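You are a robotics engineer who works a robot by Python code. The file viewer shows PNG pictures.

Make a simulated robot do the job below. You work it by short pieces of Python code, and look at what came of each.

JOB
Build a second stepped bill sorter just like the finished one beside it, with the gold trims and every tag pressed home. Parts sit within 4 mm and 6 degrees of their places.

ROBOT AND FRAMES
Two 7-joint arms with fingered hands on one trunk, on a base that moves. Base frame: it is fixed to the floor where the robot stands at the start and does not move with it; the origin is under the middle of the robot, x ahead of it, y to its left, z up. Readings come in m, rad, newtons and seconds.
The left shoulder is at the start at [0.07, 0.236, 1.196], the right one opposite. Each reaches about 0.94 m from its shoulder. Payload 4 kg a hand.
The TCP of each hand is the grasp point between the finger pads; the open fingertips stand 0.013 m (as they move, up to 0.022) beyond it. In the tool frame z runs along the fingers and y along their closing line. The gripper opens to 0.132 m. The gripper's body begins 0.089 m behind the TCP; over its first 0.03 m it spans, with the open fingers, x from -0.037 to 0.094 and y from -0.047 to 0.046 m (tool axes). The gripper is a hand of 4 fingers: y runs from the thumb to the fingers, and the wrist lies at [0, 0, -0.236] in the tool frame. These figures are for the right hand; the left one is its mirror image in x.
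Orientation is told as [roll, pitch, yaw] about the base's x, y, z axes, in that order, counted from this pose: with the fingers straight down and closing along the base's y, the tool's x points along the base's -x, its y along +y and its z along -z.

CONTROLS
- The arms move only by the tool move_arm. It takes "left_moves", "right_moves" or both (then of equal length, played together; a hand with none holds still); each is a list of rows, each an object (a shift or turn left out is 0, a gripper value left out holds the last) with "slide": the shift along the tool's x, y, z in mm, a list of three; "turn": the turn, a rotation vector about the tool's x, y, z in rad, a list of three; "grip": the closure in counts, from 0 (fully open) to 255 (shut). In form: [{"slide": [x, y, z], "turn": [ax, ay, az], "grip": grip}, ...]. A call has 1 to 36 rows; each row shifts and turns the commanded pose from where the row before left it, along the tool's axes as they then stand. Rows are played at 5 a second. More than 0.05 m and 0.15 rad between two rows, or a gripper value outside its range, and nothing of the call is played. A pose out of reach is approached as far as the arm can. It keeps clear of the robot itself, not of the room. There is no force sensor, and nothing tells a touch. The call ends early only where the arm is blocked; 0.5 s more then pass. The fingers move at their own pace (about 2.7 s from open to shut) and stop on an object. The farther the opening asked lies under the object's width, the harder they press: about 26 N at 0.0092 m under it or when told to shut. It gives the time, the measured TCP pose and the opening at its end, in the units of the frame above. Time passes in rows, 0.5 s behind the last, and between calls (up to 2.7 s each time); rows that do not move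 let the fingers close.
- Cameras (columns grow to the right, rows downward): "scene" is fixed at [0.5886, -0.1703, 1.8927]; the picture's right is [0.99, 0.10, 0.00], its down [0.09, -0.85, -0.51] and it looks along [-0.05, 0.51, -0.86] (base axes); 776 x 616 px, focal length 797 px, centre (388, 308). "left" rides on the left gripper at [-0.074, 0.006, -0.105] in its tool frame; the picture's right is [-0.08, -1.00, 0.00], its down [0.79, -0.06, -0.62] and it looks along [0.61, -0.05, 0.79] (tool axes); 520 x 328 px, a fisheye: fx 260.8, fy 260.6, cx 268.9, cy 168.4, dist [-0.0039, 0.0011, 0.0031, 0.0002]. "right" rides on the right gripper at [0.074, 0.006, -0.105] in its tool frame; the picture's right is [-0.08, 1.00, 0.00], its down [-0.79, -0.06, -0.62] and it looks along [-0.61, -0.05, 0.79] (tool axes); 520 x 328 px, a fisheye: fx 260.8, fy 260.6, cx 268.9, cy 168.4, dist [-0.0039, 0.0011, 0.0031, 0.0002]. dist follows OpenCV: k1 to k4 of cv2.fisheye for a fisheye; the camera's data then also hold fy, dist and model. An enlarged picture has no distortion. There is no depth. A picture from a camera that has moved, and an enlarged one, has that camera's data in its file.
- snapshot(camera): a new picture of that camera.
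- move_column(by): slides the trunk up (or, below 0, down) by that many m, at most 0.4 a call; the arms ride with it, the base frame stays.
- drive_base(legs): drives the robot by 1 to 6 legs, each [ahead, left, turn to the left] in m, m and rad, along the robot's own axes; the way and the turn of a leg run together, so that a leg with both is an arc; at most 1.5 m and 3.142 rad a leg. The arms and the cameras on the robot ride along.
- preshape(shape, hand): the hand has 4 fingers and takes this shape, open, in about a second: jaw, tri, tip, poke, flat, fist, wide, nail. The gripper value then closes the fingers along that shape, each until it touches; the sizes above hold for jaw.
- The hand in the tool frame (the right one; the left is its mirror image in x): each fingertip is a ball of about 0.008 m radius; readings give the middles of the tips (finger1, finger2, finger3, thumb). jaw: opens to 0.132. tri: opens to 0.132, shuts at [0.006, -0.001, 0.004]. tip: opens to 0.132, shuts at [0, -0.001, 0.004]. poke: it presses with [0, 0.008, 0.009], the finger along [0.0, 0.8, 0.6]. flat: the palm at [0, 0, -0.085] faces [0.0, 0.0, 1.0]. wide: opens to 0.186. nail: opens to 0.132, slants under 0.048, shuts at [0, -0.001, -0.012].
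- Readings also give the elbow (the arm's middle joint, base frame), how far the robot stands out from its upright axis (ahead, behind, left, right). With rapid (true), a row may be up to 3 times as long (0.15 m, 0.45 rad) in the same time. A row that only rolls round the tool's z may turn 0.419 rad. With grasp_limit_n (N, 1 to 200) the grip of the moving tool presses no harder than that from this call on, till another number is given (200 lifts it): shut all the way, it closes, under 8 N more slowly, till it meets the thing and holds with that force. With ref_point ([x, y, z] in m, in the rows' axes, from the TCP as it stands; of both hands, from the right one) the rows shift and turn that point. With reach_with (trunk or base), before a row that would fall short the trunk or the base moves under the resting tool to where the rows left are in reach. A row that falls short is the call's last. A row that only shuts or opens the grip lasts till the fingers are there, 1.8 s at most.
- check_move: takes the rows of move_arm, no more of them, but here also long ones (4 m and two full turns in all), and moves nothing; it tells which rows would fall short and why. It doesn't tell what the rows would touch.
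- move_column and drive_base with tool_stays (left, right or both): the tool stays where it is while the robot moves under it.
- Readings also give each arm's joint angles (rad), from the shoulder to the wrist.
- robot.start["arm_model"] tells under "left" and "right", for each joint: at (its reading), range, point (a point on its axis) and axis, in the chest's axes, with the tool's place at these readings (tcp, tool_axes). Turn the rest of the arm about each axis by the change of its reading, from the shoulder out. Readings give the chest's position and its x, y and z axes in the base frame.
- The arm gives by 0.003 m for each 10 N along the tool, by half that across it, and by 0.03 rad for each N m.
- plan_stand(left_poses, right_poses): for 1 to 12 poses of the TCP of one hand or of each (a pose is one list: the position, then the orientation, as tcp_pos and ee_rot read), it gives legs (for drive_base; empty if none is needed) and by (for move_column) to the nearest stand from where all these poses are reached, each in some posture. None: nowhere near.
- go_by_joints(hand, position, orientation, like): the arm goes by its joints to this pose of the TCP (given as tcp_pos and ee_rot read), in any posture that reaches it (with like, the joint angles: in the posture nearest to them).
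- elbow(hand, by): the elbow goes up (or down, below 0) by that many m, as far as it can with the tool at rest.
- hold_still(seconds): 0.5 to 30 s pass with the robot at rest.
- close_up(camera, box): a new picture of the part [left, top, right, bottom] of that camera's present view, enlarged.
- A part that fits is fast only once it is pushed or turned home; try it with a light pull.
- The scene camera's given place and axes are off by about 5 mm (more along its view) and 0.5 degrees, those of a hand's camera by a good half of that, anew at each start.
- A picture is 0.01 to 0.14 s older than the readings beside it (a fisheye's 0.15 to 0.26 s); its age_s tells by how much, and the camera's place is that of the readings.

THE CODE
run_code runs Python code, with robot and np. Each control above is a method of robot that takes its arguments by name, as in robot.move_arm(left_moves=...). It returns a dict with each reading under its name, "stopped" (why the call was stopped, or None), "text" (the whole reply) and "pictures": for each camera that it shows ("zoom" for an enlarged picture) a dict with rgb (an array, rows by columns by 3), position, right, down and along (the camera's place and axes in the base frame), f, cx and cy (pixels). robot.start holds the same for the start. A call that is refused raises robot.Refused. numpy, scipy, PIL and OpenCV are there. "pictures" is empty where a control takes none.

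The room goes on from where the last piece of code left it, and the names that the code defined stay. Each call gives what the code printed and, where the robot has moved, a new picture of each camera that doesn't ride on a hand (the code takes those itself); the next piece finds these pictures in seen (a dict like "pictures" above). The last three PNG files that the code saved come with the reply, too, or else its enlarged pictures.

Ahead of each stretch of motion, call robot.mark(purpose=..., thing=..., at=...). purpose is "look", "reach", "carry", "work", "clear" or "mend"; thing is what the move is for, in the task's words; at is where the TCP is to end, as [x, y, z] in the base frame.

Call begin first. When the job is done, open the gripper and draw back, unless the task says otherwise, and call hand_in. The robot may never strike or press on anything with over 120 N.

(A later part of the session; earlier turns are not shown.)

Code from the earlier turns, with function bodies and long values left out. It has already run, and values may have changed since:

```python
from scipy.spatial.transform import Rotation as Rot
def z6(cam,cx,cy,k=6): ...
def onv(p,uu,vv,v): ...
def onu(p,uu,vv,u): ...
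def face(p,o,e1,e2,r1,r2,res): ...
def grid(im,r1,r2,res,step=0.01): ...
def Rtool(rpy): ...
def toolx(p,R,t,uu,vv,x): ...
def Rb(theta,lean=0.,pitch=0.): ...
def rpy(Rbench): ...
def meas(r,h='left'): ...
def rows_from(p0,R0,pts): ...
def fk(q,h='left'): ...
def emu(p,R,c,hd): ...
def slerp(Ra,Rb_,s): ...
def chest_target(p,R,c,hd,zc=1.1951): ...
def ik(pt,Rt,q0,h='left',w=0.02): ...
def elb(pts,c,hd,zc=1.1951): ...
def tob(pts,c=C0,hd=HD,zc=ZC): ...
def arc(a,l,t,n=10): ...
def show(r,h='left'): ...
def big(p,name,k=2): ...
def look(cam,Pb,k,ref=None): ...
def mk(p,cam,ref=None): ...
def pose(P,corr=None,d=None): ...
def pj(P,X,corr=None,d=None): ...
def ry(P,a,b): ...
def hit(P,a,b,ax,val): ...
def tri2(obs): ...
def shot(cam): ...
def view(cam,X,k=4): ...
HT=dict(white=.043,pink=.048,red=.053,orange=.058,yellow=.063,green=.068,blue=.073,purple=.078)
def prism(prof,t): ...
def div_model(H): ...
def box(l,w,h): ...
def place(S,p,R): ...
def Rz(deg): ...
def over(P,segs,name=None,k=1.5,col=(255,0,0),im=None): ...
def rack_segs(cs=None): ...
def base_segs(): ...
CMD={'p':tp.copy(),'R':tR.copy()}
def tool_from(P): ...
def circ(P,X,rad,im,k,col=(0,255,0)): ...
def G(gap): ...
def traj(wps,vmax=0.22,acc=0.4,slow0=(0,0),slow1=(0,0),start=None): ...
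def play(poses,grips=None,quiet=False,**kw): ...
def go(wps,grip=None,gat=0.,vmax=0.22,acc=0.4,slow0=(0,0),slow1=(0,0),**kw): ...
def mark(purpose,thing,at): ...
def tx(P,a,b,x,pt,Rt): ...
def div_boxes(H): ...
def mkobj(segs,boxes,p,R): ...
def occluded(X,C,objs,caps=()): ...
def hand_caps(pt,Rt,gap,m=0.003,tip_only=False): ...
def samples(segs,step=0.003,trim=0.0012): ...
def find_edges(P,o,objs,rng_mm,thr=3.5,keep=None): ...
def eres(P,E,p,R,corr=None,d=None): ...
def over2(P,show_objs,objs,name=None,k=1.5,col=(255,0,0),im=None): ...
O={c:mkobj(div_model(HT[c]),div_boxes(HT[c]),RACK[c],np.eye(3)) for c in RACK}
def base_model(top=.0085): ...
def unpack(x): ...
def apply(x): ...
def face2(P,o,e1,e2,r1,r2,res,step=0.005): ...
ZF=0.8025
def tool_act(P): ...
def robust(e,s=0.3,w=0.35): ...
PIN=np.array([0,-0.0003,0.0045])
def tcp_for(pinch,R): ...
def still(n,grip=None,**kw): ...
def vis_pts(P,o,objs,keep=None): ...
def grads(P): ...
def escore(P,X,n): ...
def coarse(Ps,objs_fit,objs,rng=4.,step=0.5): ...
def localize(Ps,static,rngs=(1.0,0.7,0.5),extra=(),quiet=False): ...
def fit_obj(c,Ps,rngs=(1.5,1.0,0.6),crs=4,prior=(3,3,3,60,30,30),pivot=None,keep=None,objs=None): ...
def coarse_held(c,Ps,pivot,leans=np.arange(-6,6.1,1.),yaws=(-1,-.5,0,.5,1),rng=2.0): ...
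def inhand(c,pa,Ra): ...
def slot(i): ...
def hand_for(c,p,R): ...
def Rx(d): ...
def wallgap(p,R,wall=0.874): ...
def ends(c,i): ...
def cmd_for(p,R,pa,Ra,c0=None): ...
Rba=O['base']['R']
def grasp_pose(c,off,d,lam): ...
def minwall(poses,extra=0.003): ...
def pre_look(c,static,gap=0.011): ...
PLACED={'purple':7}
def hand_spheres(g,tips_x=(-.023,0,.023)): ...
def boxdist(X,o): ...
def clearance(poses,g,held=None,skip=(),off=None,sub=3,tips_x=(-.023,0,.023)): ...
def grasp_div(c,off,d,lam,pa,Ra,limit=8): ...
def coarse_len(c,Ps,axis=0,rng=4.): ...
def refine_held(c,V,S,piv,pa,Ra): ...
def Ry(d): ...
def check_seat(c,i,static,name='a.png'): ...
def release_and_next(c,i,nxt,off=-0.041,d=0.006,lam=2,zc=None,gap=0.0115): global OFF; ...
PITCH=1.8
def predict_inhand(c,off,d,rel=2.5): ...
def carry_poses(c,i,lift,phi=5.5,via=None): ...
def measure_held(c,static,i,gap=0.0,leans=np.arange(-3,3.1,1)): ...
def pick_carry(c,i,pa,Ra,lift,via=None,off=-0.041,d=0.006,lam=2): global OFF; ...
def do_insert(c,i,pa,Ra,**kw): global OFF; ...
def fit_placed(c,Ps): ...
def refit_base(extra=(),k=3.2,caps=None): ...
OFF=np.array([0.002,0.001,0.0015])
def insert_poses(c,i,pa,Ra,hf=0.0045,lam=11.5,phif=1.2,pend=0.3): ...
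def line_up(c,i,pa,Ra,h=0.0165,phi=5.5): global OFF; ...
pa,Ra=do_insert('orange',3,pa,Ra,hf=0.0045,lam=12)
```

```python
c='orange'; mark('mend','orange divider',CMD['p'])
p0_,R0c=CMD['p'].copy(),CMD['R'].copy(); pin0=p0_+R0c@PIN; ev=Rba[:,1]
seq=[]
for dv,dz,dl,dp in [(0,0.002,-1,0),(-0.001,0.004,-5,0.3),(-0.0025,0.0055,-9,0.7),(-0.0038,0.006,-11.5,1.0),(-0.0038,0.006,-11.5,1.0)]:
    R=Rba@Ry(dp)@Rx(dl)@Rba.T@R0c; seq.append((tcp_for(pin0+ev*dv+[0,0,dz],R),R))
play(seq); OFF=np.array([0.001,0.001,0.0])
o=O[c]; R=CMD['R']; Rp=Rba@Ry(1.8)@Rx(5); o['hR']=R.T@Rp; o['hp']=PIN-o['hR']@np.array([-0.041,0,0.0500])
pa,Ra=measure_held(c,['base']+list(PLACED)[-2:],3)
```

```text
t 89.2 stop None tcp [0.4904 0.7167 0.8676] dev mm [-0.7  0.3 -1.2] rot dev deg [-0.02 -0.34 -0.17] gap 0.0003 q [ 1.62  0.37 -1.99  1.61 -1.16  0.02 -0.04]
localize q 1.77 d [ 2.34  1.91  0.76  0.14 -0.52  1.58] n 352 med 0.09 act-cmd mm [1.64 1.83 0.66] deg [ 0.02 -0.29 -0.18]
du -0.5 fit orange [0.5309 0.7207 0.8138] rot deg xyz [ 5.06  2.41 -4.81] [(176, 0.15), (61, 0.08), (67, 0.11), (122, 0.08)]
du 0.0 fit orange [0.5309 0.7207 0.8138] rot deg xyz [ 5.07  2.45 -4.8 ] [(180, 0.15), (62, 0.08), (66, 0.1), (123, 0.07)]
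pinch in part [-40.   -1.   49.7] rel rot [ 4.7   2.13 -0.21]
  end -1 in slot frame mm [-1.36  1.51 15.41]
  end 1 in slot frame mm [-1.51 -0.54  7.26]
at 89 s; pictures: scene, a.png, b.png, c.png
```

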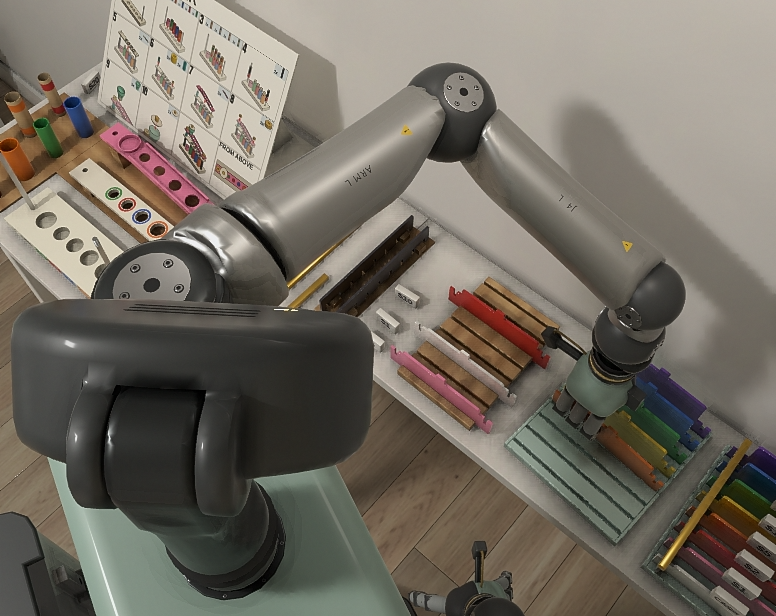

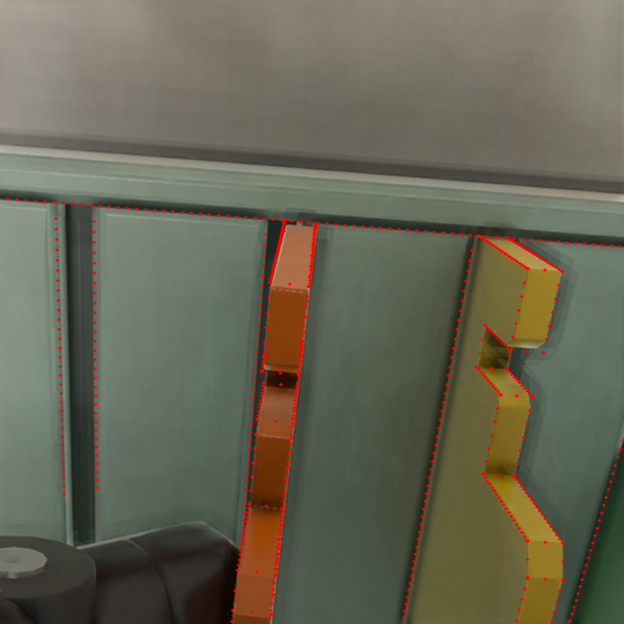

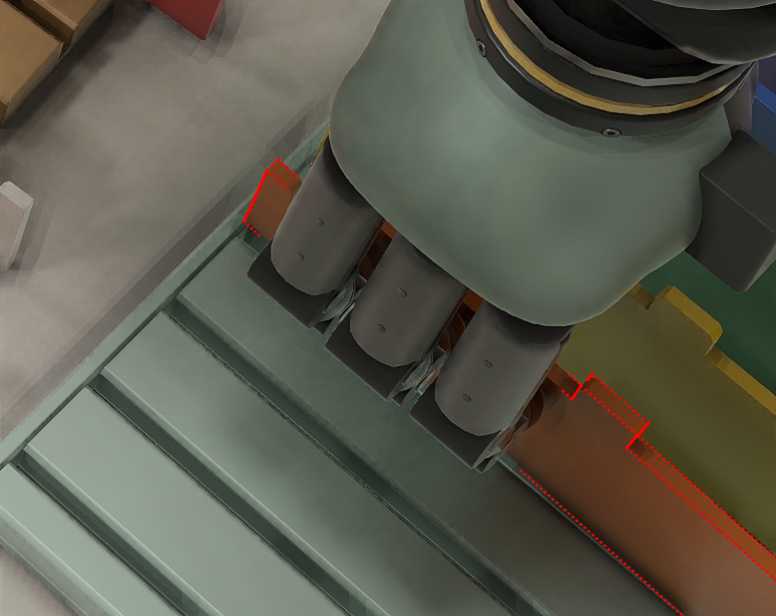

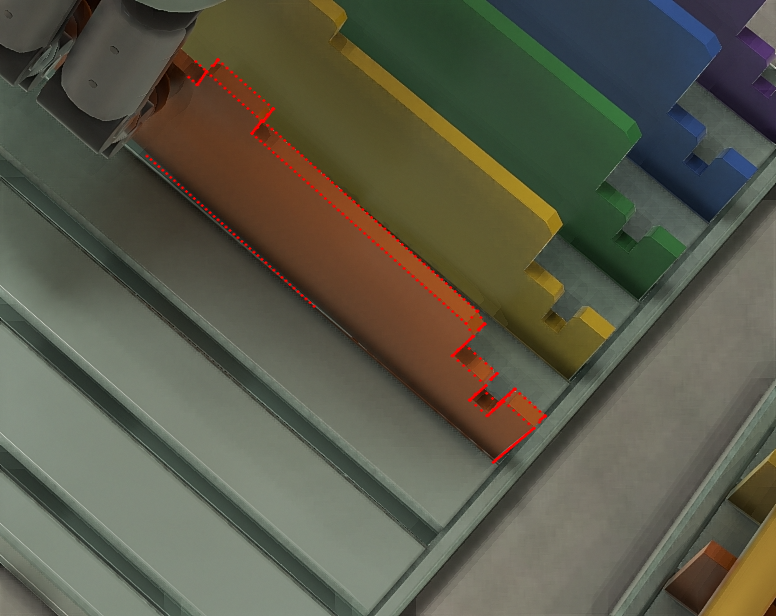

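```python
def insert_poses(c,i,pa,Ra,hf=0.0045,lam=11.5,phif=1.2,pend=0.2):
    o=O[c]; Rba=O['base']['R']; sl=slot(i); pp=o['R'].T@(pa+Ra@PIN-o['p']); pp[1]=0
    e=Rot.from_matrix(Rba.T@o['R']).as_euler('xyz',degrees=True); phi0=min(e[0],6.0); A=[]
    hr=(o['p']+o['R']@[.095,0,0])[2]-ZF
    if hr<0.010:
        du0=(Rba.T@(o['p']-sl))[0]*1e3
        first=[(du0*(1-s),hr*1e3+95*np.sin(np.radians(e[1]+(PITCH-e[1])*s)),(e[1]+(PITCH-e[1])*s)/PITCH) for s in (.4,1)]+[(1.3,9.3,1)]
    else: first=[(-1.1,min(17.5,(o['p'][2]-ZF)*1e3+0.5),1),(-1.1,15.5,1),(-1.1,13,1),(-0.9,11,1),(0,9.6,1),(1.3,9.2,1)]
    for du,h,pi in first+[(1.5,7.8,.6),(1.3,6.6,.3),(1.1,5.8,pend)]: A.append(hand_for(c,sl+Rba@[du*1e-3,-0.0002,h*1e-3],Rba@Ry(PITCH*pi)@Rx(phi0)))
    lam0=Rot.from_matrix(Rba.T@A[-1][1]@Rb(180).T).as_euler('xyz',degrees=True)[0]
    for du,h,pi,s,s2 in [(1.0,5.4,pend,.3,.1),(0.9,(5.4+hf*1e3)/2,pend,.7,.5),(0.8,hf*1e3,pend,1,1)]:
        Rp=Rba@Ry(PITCH*pi)@Rx(phi0+(phif-phi0)*s2); p0=sl+Rba@[du*1e-3,0,h*1e-3]
        R=Rba@Ry(PITCH*pi)@Rx(phi0+(lam-lam0)*s)@o['hR'].T; A.append((tcp_for(p0+Rp@pp,R),R))
    print('insert clearance',clearance(A,0.0,skip=[c],off=np.zeros(3)),'open',clearance(A[-1:],0.0085,skip=[c],off=np.zeros(3)))
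    p,R=A[-1]; o['hR']=R.T@Rp; o['hp']=R.T@(p0-p)
    return [cmd_for(p,R,pa,Ra) for p,R in A]
pa,Ra=do_insert('orange',3,pa,Ra,hf=0.0045,lam=12)
```

```text
insert clearance {'yellow': np.float64(1.4)} open {'yellow': np.float64(-0.2)}
t 91.4 stop None tcp [0.4907 0.7176 0.8607] dev mm [-0.8 -1.3  0.1] rot dev deg [ 0.01 -0.18 -0.01] gap 0.0001 q [ 1.61  0.39 -2.02  1.76 -1.12 -0.26  0.08]
localize q 1.75 d [ 1.85  0.66  0.73 -0.79  0.42 -1.58] n 285 med 0.24 act-cmd mm [ 0.25 -0.72  0.77] deg [ 0.01 -0.18 -0.01]
fit orange [0.532  0.7203 0.8112] rot deg xyz [ 2.55  0.51 -4.22] [(45, 0.26), (72, 0.2), (42, 0.13), (127, 0.13)]
  end -1 in slot frame mm [-0.36  0.25  9.6 ]
  end 1 in slot frame mm [-0.37  0.08  7.89]
at 91 s; pictures: scene, a.png, b.png
```

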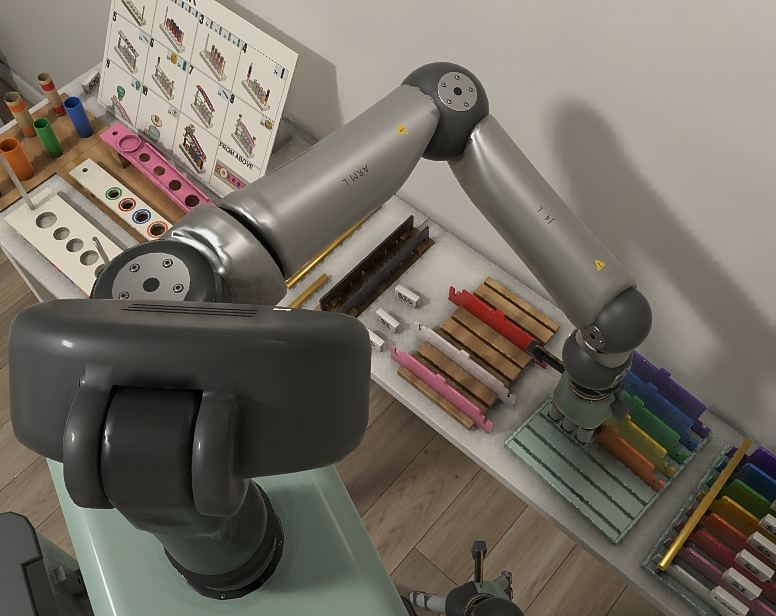

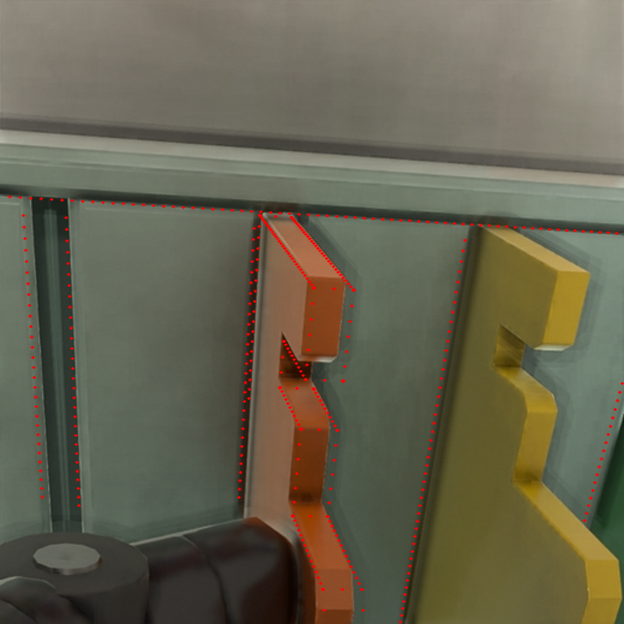

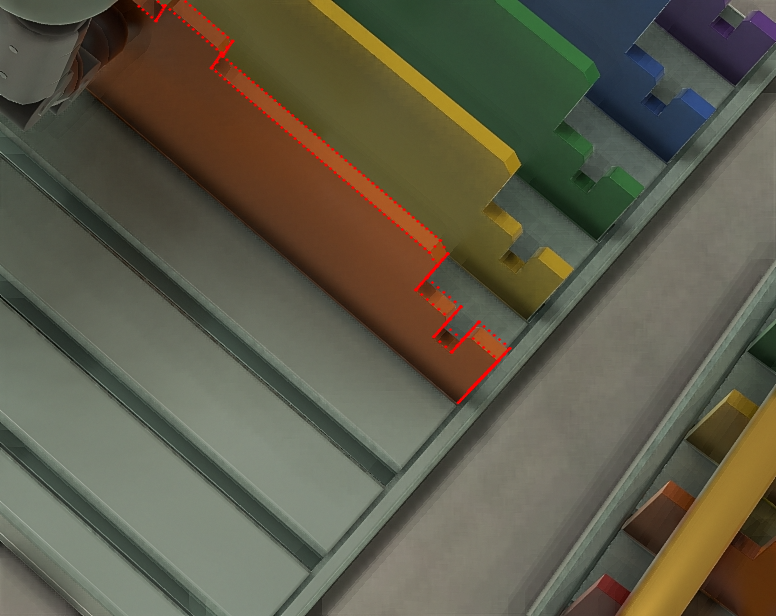

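```python
def check_seat(c,i,static,name='a.png'):
    Rba=O['base']['R']
    Vn=view('left',slot(i)+Rba@[-0.085,0,0.025],4); Vf=view('left',CMD['p']+CMD['R']@[0.012,0,0.0],2.2); Vw=view('left',slot(i)+Rba@[-0.085,0,0.025],1.8)
    for P in (Vn,Vf,Vw): P['caps']=hand_caps(*tool_from(P),0,0.002)
    o=O[c]; o['p']=slot(i)+[0,0,0.005]; o['R']=Rba@Rx(2.0)
    pa,Ra=localize([Vn,Vf,Vw],static)
    S6=[view('scene',slot(i)+Rba@[s*0.07,0,0.02],6) for s in (-1,1)]
    for P in S6: P['caps']=hand_caps(pa,Ra,0.0,0.001)
    objs=list(O.values()); cands=[]
    L=[(P,w)+vis_pts(P,o,objs,keep=lambda X:X[:,2]>0.011)[1:] for P,w in zip([Vn,Vf]+S6,[3,1,1,1])]
    for hl in np.arange(0,12.1,1):
        for hr in np.arange(0,12.1,1):
            for le in np.arange(-1,5.1,0.75):
                R=Rba@Ry(np.degrees((hl-hr)/190))@Rx(le); T_=slot(i)+np.array([Rba@[du*1e-3,dv*1e-3,(hl+hr)/2e3] for du in (-1.2,-.6,0,.6) for dv in (0,0.4)])
                sc=sum(w*escore(P,(Xl@R.T)[None]+T_[:,None],n) for P,w,n,Xl in L if len(Xl))
                cands.append((sc.max(),hl,hr,le,T_[sc.argmax()],R))
    cands.sort(key=lambda a:-a[0]); print([(round(a[0]),a[1],a[2],a[3]) for a in cands[:4]])
    o['p'],o['R']=cands[0][4:]
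    fit_obj(c,[Vn,Vn,Vf]+S6,rngs=(0.8,0.5),crs=0,keep=lambda X:X[:,2]>0.011); ends(c,i); inhand(c,pa,Ra)
    over2(Vn,[o,O['base']],O.values(),'a.png',k=1.2); over2(S6[1],[o],O.values(),'b.png',k=1)
    return pa,Ra
pa,Ra=check_seat('orange',3,['base','green','blue'])
```

```text
localize q 1.70 d [ 1.45  0.74  0.45 -0.41  0.68 -1.49] n 300 med 0.21 act-cmd mm [ 0.1  -1.13  0.92] deg [ 0.02 -0.15 -0.  ]
[(1530, np.float64(5.0), np.float64(2.0), np.float64(2.75)), (1518, np.float64(5.0), np.float64(0.0), np.float64(2.75)), (1518, np.float64(5.0), np.float64(3.0), np.float64(2.75)), (1515, np.float64(7.0), np.float64(6.0), np.float64(3.5))]
fit orange [0.532  0.7209 0.8066] rot deg xyz [ 3.39  0.58 -4.22] [(59, 0.07), (59, 0.07), (144, 0.11), (9, 0.29), (57, 0.12)]
  end -1 in slot frame mm [-0.4   0.83  5.08]
  end 1 in slot frame mm [-0.41  0.65  3.18]
pinch in part [-40.3  -1.9  50.4] rel rot [-8.39  3.22 -0.34]
at 91 s; pictures: a.png, b.png
```

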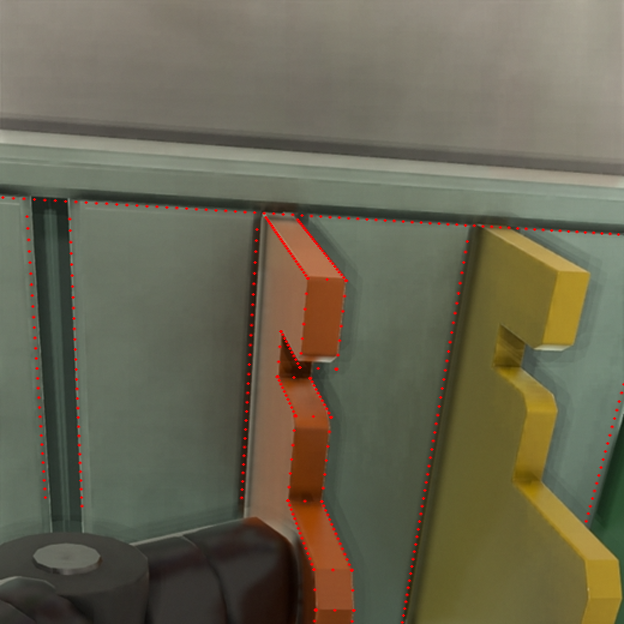

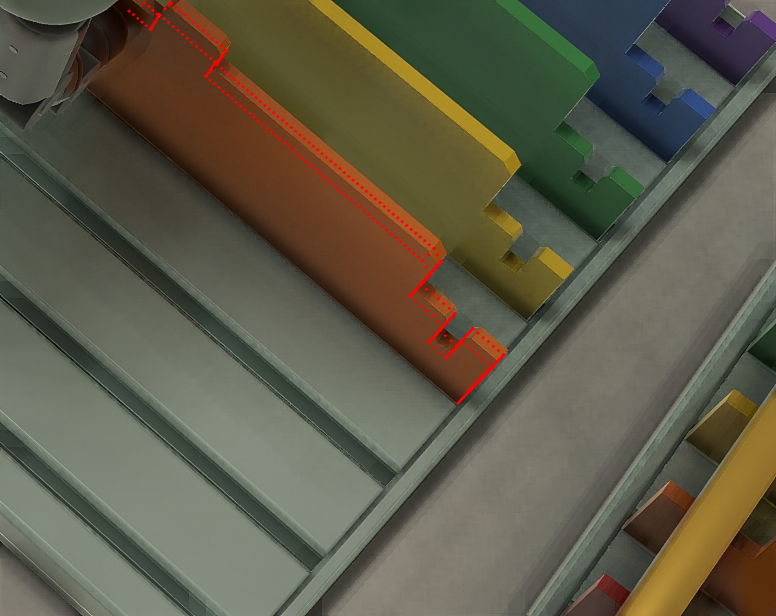

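```python
pa,Ra=release_and_next('orange',3,'red',d=0.0055,lam=1,zc=0.892)
```

```text
11 clear {'red': np.float64(7.1)}
t 96.3 stop None tcp [0.2613 0.7682 0.869 ] dev mm [-0.5  0.4 -1.5] rot dev deg [-0.03 -0.    0.17] gap 0.011 q [ 1.72  0.94 -2.13  1.8  -1.12 -0.03 -0.36]
localize q 1.68 d [ 1.37  0.77 -0.45  0.21  0.12 -0.3 ] n 203 med 0.10 act-cmd mm [ 0.07  1.22 -0.29] deg [0.16 0.02 0.09]
fit base [0.5333 0.7341 0.804 ] rot deg xyz [ 0.   -0.   -4.17] [(276, 0.09)]
  base moved [-0.   -0.01  0.  ]
fit green [0.5354 0.776  0.8025] rot deg xyz [-0.49 -0.01 -4.15] [(211, 0.15)]
    green in slot [-1.01 -0.01  0.05] [-0.49 -0.01  0.02]
fit yellow [0.5335 0.7481 0.8026] rot deg xyz [-0.44 -0.04 -4.15] [(219, 0.08)]
    yellow in slot [-0.81  0.    0.09] [-0.44 -0.04  0.02]
fit orange [0.5317 0.7202 0.8026] rot deg xyz [-0.5  -0.03 -4.15] [(210, 0.09)]
    orange in slot [-0.61  0.01  0.06] [-0.5  -0.03  0.02]
at 96 s; pictures: scene, a.png, b.png
```

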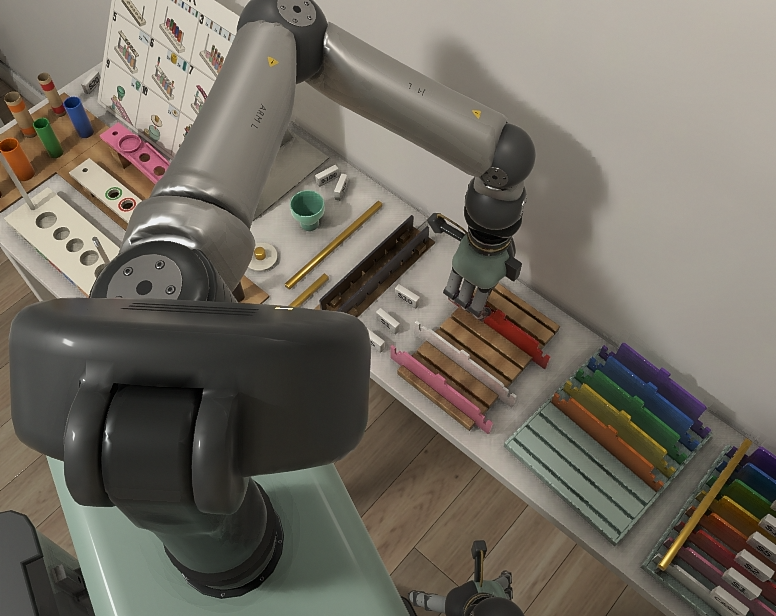

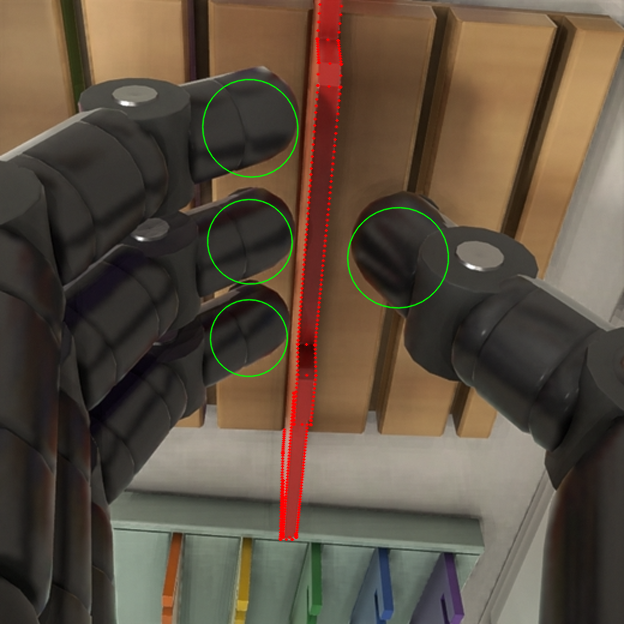

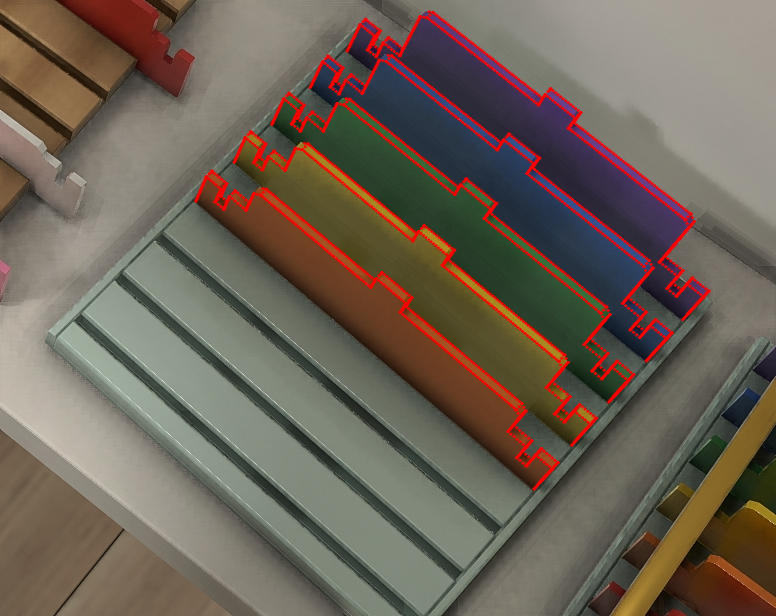

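```python
def predict_inhand(c,off,d,rel=3.3):
    Rh=Rb(180); Rp=Rz(0.3)@Rx(rel)@Ry(0.7); O[c]['hR']=Rh.T@Rp; O[c]['hp']=PIN+[0,0.0007,0]-O[c]['hR']@np.array([off+0.001,0,HT[c]-d]); O[c]['piv']=np.array([off,0,HT[c]-d])
def carry_poses(c,i,lift,phi=5.0,via=None):
    Rba=O['base']['R']
    ph,Rh=hand_for(c,slot(i)+Rba@[-0.0012,0,0.020],Rba@Ry(PITCH)@Rx(phi)); ph=ph-OFF
    p0=CMD['p']; z=p0[2]+lift
    top=np.array([ph[0],ph[1]-0.001,max(z-0.008,ph[2]+0.012)])
    vs=[(np.array([a,b,z+dz]),slerp(CMD['R'],Rh,f),bl) for a,b,dz,f,bl in (via or [])]
    wps=[(p0+[0,0,lift],CMD['R'],min(0.03,lift-0.014))]+vs+[(top,Rh,min(0.03,top[2]-ph[2]-0.003)),(ph,Rh)]
    return traj(wps,vmax=0.2,slow0=(0.010,0.035),slow1=(0.008,0.04))[0]
pa,Ra=pick_carry('red',2,pa,Ra,0.042,via=[(0.295,0.703,0.004,0.4,0.03)],d=0.0055,lam=1)
```

```text
grasp clearance {}
t 98.6 stop None tcp [0.2614 0.7675 0.8537] dev mm [-0.3 -0.1 -1. ] rot dev deg [-0.04  0.08  0.03] gap 0.0007 q [ 1.69  0.93 -2.14  1.78 -1.09 -0.04 -0.38]
12 {'held-base': np.float64(7.4)}
t 102.0 stop None tcp [0.4889 0.6898 0.872 ] dev mm [ 0.4 -0.4 -1.1] rot dev deg [ 0.01 -0.14 -0.23] gap 0.0002 q [ 1.64  0.36 -2.    1.71 -1.18 -0.02  0.05]
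localize q 1.63 d [ 2.32  2.54  0.27 -0.96  1.89 -2.98] n 361 med 0.13 act-cmd mm [3.07 1.32 0.56] deg [-0.05 -0.03  0.05]
du -0.5 fit red [0.5298 0.6954 0.82  ] rot deg xyz [ 5.69  2.34 -3.58] [(154, 0.1), (51, 0.08), (80, 0.1), (146, 0.09)]
du 0.0 fit red [0.5298 0.6954 0.82  ] rot deg xyz [ 5.69  2.39 -3.57] [(156, 0.1), (52, 0.08), (80, 0.1), (146, 0.08)]
pinch in part [-40.1  -1.   47.9] rel rot [4.14 1.   0.82]
  end -1 in slot frame mm [-0.6   2.19 21.45]
  end 1 in slot frame mm [-0.78  4.15 13.52]
at 102 s; pictures: scene, a.png, b.png, c.png
```

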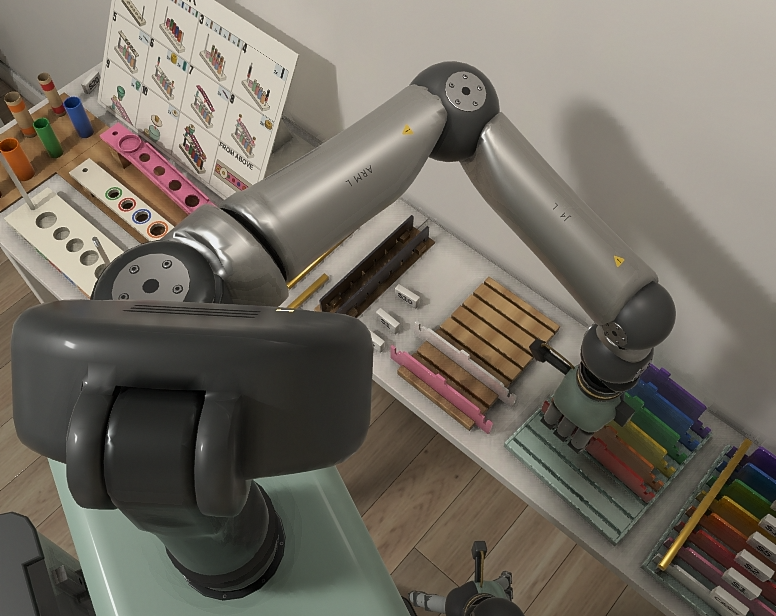

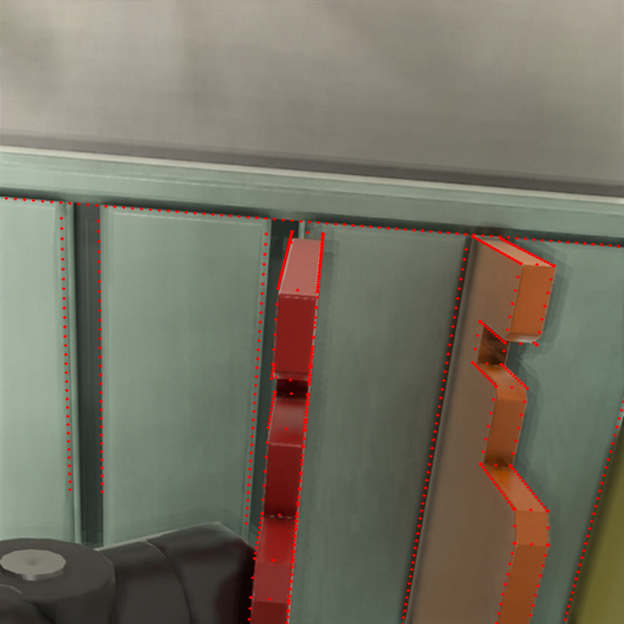

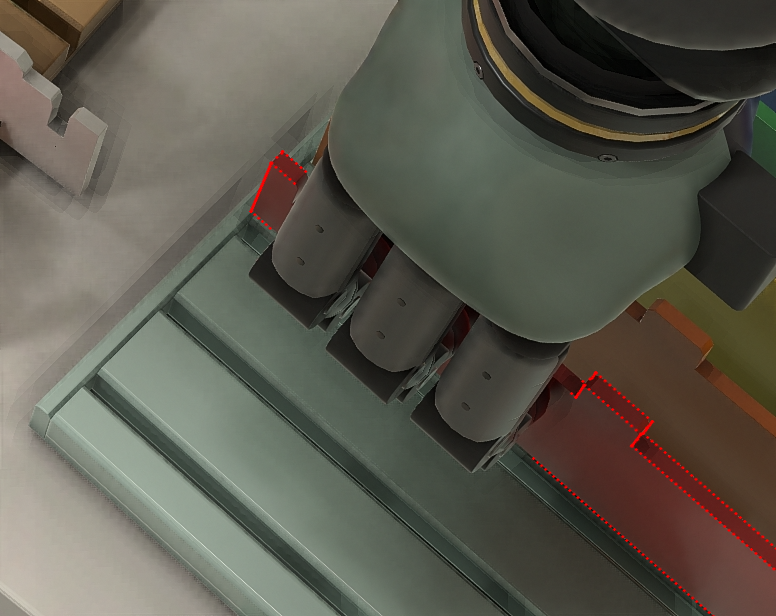

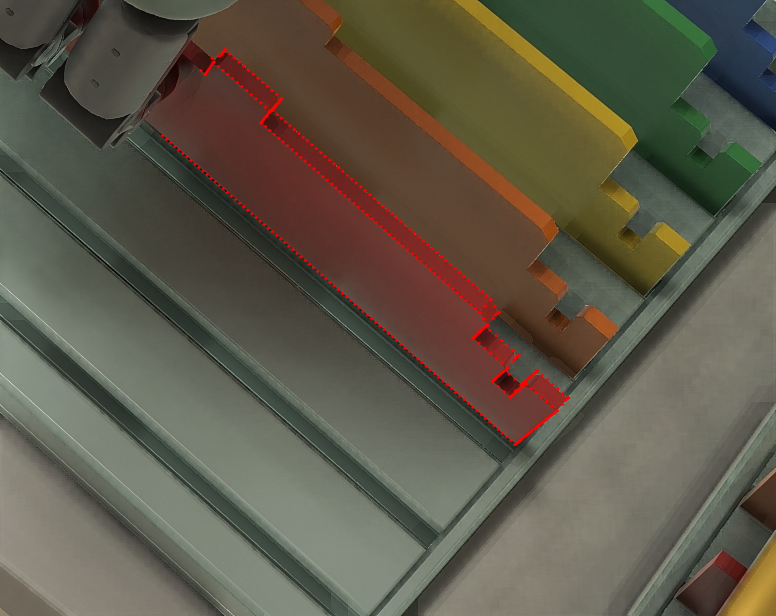

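```python
def upright():
    Rba=O['base']['R']
    for c,i in PLACED.items():
        le=Rot.from_matrix(Rba.T@O[c]['R']).as_euler('xyz',degrees=True)[0]
        if abs(le+0.45)<0.5:
            du=(Rba.T@(O[c]['p']-slot(i)))[0]; O[c]['p']=slot(i)+Rba[:,0]*du; O[c]['R']=Rba.copy()
upright()
def lat(c,i): return [ (O['base']['R'].T@(O[c]['p']+O[c]['R']@[s*.095,0,0]-slot(i)))[1]*1e3 for s in (-1,1)]
pa,Ra=line_up('red',2,pa,Ra,h=0.0165,phi=5.0)
if max(np.abs(lat('red',2)))<1.6: pa,Ra=do_insert('red',2,pa,Ra,hf=0.004,lam=11)
```

```text
t 102.8 stop None tcp [0.4866 0.6872 0.8707] dev mm [-0.7 -1.  -1.1] rot dev deg [-0.16 -0.04 -0.05] gap 0.0001 q [ 1.63  0.37 -1.99  1.71 -1.18 -0.02  0.04]
localize q 1.73 d [ 1.63  2.04  2.1  -0.14 -0.05  1.05] n 371 med 0.08 act-cmd mm [1.66 1.55 0.83] deg [-0.01 -0.   -0.09]
du 0.0 fit red [0.5286 0.6929 0.8188] rot deg xyz [ 4.67  1.36 -3.56] [(164, 0.1), (52, 0.06), (80, 0.08), (151, 0.08)]
du 0.0 fit red [0.5286 0.6929 0.8188] rot deg xyz [ 4.67  1.36 -3.56] [(161, 0.1), (52, 0.07), (80, 0.08), (151, 0.08)]
pinch in part [-40.6  -1.3  48.6] rel rot [3.73 0.52 1.6 ]
  end -1 in slot frame mm [-1.65 -0.4  18.58]
  end 1 in slot frame mm [-1.72  1.6  14.07]
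insert clearance {'orange': np.float64(3.5)} open {'orange': np.float64(1.3)}
t 105.5 stop None tcp [0.4885 0.6898 0.8571] dev mm [-0.5 -1.5 -1.8] rot dev deg [-0.31 -0.16 -0.23] gap 0.0001 q [ 1.63  0.36 -2.05  1.82 -1.13 -0.25  0.13]
localize q 1.80 d [-0.83  1.73 -0.3  -0.22 -1.45 -0.03] n 544 med 0.17 act-cmd mm [ 0.5  -1.31  0.85] deg [-0.2  -0.2  -0.16]
[(1348, np.float64(7.0), np.float64(10.0), np.float64(2.75)), (1343, np.float64(6.0), np.float64(11.0), np.float64(2.75)), (1335, np.float64(7.0), np.float64(9.0), np.float64(2.75)), (1333, np.float64(7.0), np.float64(9.0), np.float64(2.0))]
fit red [0.5308 0.6928 0.8116] rot deg xyz [ 3.22 -1.57 -4.25] [(42, 0.11), (42, 0.11), (113, 0.14), (17, 0.2), (81, 0.16)]
  end -1 in slot frame mm [0.53 0.73 6.53]
  end 1 in slot frame mm [ 0.46  0.48 11.75]
pinch in part [-39.7  -2.1  45. ] rel rot [-7.69 -0.35  1.65]
at 106 s; pictures: scene, c.png, a.png, b.png
```

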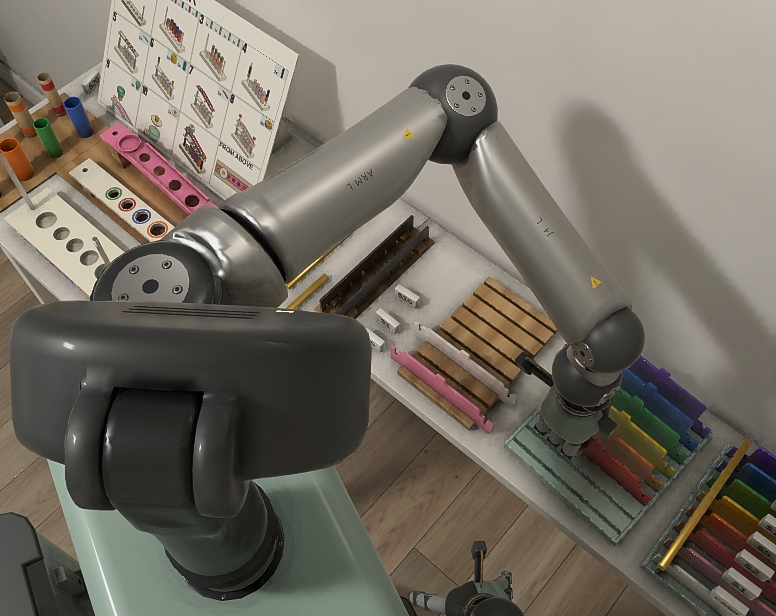

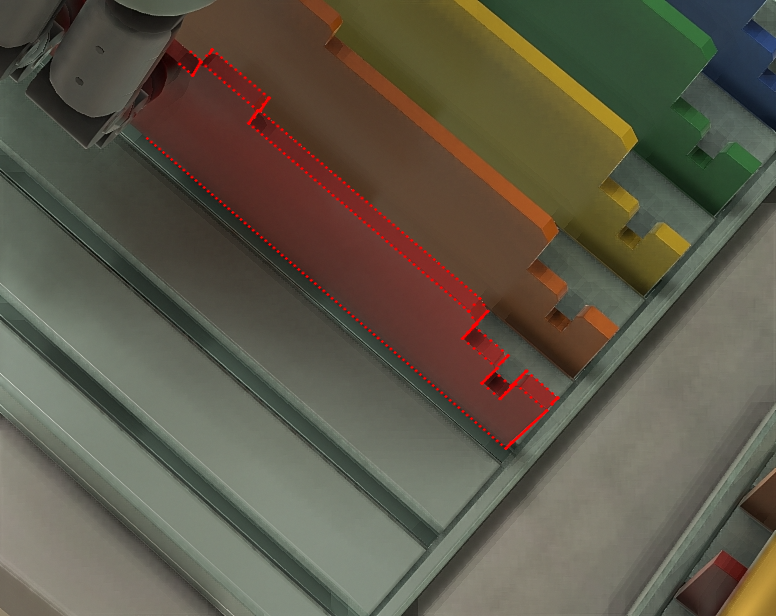

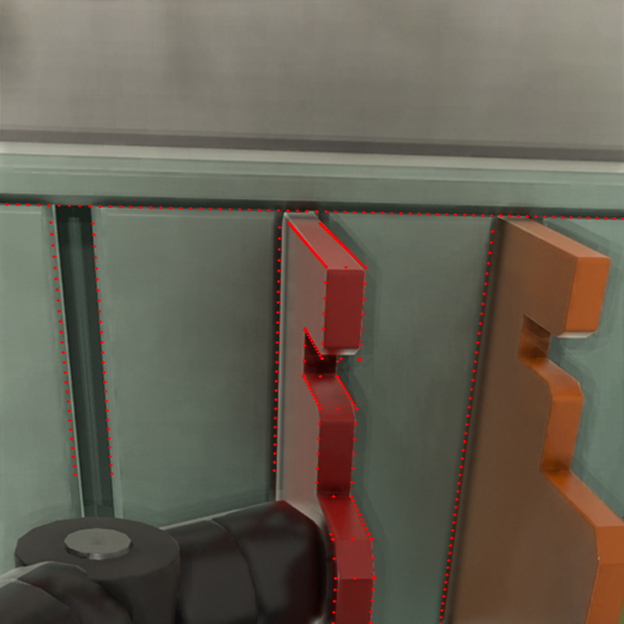

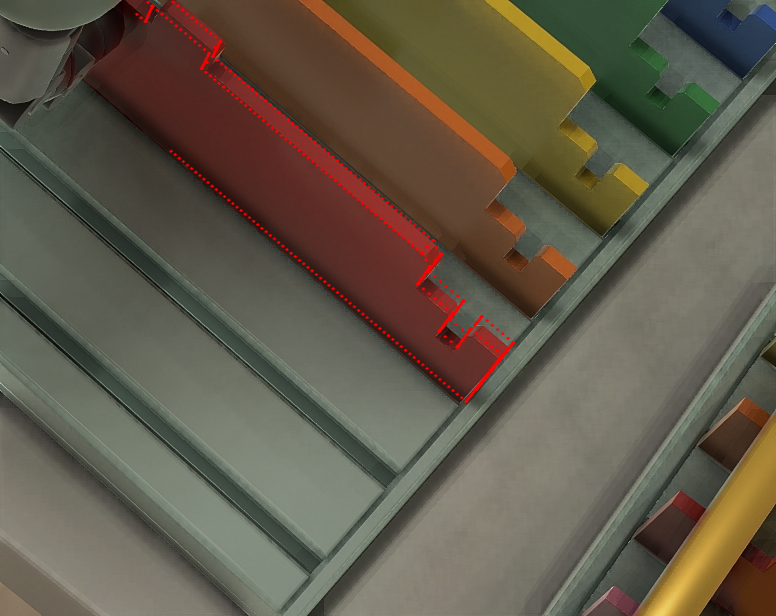

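```python
def scene_seat(c,i,pa,Ra):
    Rba=O['base']['R']; o=O[c]; o['p']=slot(i)+[0,0,0.005]; o['R']=Rba@Rx(1.5)
    S6=[view('scene',slot(i)+Rba@[s*0.07,0,0.02],6) for s in (-1,1)]
    for P in S6: P['caps']=hand_caps(pa,Ra,0.0,0.001)
    objs=list(O.values()); cands=[]; L=[(P,)+vis_pts(P,o,objs,keep=lambda X:X[:,2]>0.011)[1:] for P in S6]
    for hl in np.arange(0,12.1,1):
        for hr in np.arange(0,12.1,1):
            for le in np.arange(-1,4.1,0.25):
                R=Rba@Ry(np.degrees((hl-hr)/190))@Rx(le); h=(hl+hr)/2e3
                T_=slot(i)+np.array([Rba@[du*1e-3,0.0003+np.radians(le)*max(0,0.0095-h)*0.5,h] for du in (-1.2,-.8,-.4,0,.4)])
                sc=sum(escore(P,(Xl@R.T)[None]+T_[:,None],n) for P,n,Xl in L if len(Xl))
                cands.append((sc.max(),hl,hr,le,T_[sc.argmax()],R))
    cands.sort(key=lambda a:-a[0]); print([(round(a[0]),int(a[1]),int(a[2]),float(a[3])) for a in cands[:6]])
    o['p'],o['R']=cands[0][4:]; ends(c,i)
    over2(S6[0],[o],O.values(),'a.png',k=1); over2(S6[1],[o],O.values(),'b.png',k=1.5)
scene_seat('red',2,pa,Ra)
```

```text
[(544, 6, 5, 0.5), (539, 6, 6, 0.75), (538, 3, 4, -0.5), (537, 8, 6, 1.25), (537, 5, 4, 0.0), (536, 7, 6, 1.0)]
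  end -1 in slot frame mm [-0.4   0.32  6.  ]
  end 1 in slot frame mm [-0.4   0.32  5.  ]
at 106 s; pictures: a.png, b.png
```

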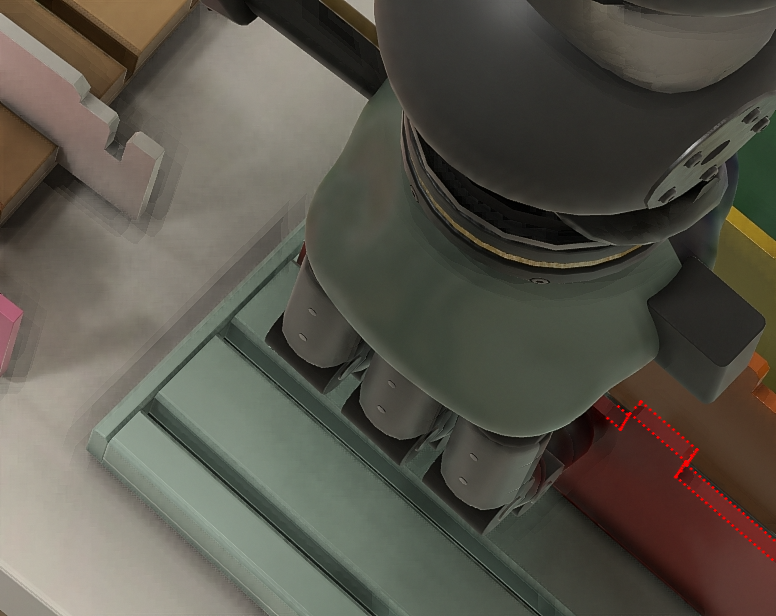

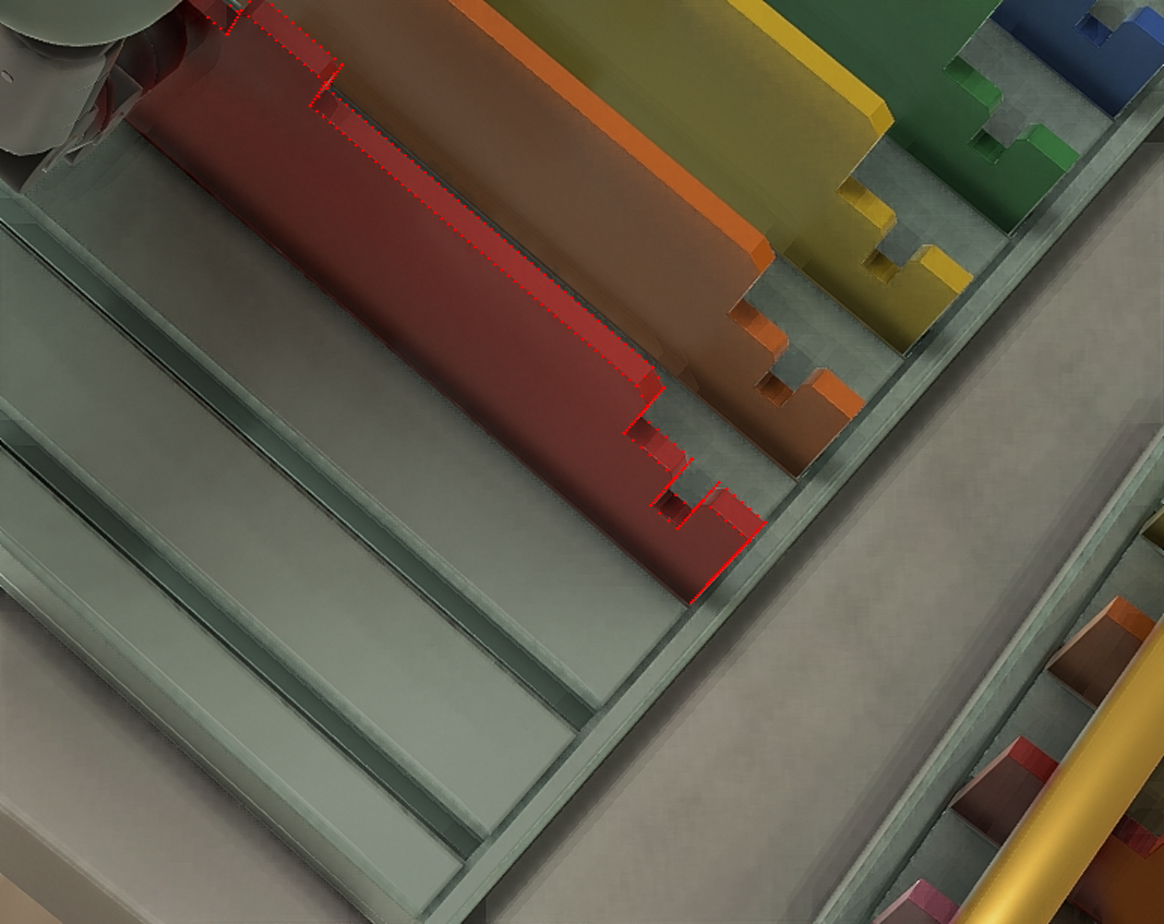

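```python
pa,Ra=release_and_next('red',2,'pink',d=0.006,lam=1,zc=0.887); upright()
```

```text
11 clear {'pink': np.float64(7.1)}
t 110.3 stop None tcp [0.2623 0.6273 0.8635] dev mm [ 0.2 -0.4 -1.5] rot dev deg [0.09 0.   0.05] gap 0.0095 q [ 1.7   1.04 -2.18  2.26 -1.14 -0.27 -0.05]
localize q 1.87 d [ 0.98  0.2  -1.22  0.26 -0.08 -0.02] n 330 med 0.06 act-cmd mm [ 0.3   0.41 -0.17] deg [ 0.18 -0.03 -0.05]
fit base [0.5333 0.7341 0.804 ] rot deg xyz [ 0.   -0.   -4.17] [(240, 0.1)]
  base moved [0.02 0.02 0.  ]
fit yellow [0.5336 0.7481 0.8026] rot deg xyz [-0.43 -0.04 -4.15] [(217, 0.07)]
    yellow in slot [-0.81 -0.    0.08] [-0.43 -0.04  0.03]
fit orange [0.5317 0.7202 0.8026] rot deg xyz [-0.52 -0.04 -4.15] [(212, 0.08)]
    orange in slot [-0.58 -0.03  0.06] [-0.52 -0.04  0.03]
fit red [0.5298 0.6922 0.8025] rot deg xyz [-0.44 -0.04 -4.15] [(206, 0.09)]
    red in slot [-0.54 -0.03  0.02] [-0.44 -0.04  0.03]
at 110 s; pictures: scene, a.png, b.png
```

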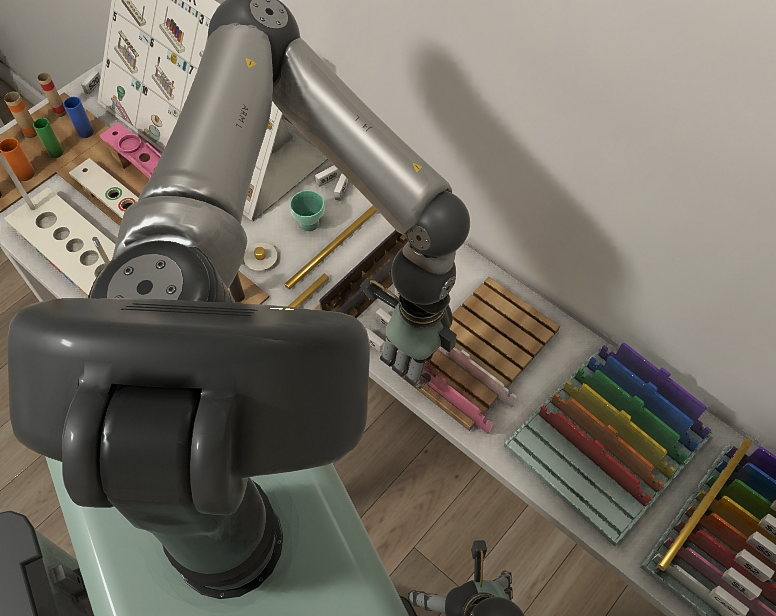

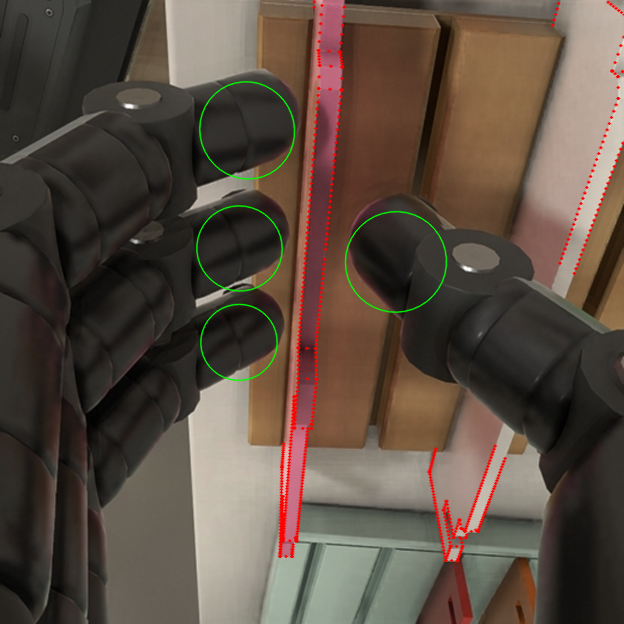

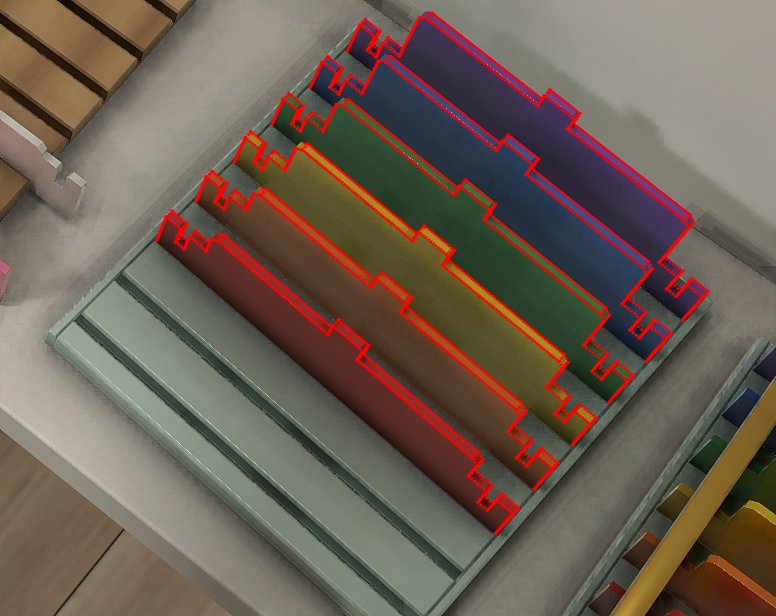

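```python
_cp=carry_poses
def carry_poses(c,i,lift,phi=5.0,via=None):
    global OFF
    OFF=np.array([0.0025,0.003,0.0005]); return _cp(c,i,lift,phi,via)
_mh=measure_held
def measure_held(*a,**k):
    global OFF
    OFF=np.array([0.002,0.001,0.0007]); return _mh(*a,**k)
pa,Ra=pick_carry('pink',1,pa,Ra,0.034,d=0.006,lam=1)
```

```text
grasp clearance {}
t 112.3 stop None tcp [0.262  0.6289 0.8481] dev mm [ 0.2  0.5 -1. ] rot dev deg [ 0.04 -0.03 -0.11] gap 0.0003 q [ 1.66  1.03 -2.18  2.22 -1.1  -0.29 -0.08]
11 {'held-base': np.float64(7.4)}
t 115.6 stop None tcp [0.4852 0.6609 0.8699] dev mm [-0.6  0.1  0.8] rot dev deg [ 0.06 -0.31  0.06] gap 0.0003 q [ 1.62  0.37 -1.98  1.8  -1.2  -0.07  0.14]
localize q 1.70 d [ 1.49  1.98  1.28 -0.51  0.01  0.23] n 382 med 0.12 act-cmd mm [1.79 1.76 1.32] deg [ 0.09 -0.13  0.07]
du -0.25 fit pink [0.5258 0.663  0.8246] rot deg xyz [ 4.55  1.48 -5.52] [(137, 0.15), (47, 0.09), (70, 0.09), (126, 0.09)]
du 0.0 fit pink [0.5258 0.663  0.8247] rot deg xyz [ 4.56  1.51 -5.52] [(137, 0.15), (47, 0.09), (71, 0.09), (126, 0.09)]
pinch in part [-39.1  -0.4  40.4] rel rot [ 2.8   0.3  -1.11]
  end -1 in slot frame mm [-2.29  0.77 24.64]
  end 1 in slot frame mm [-2.41 -3.71 19.66]
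at 116 s; pictures: scene, a.png, b.png, c.png
```

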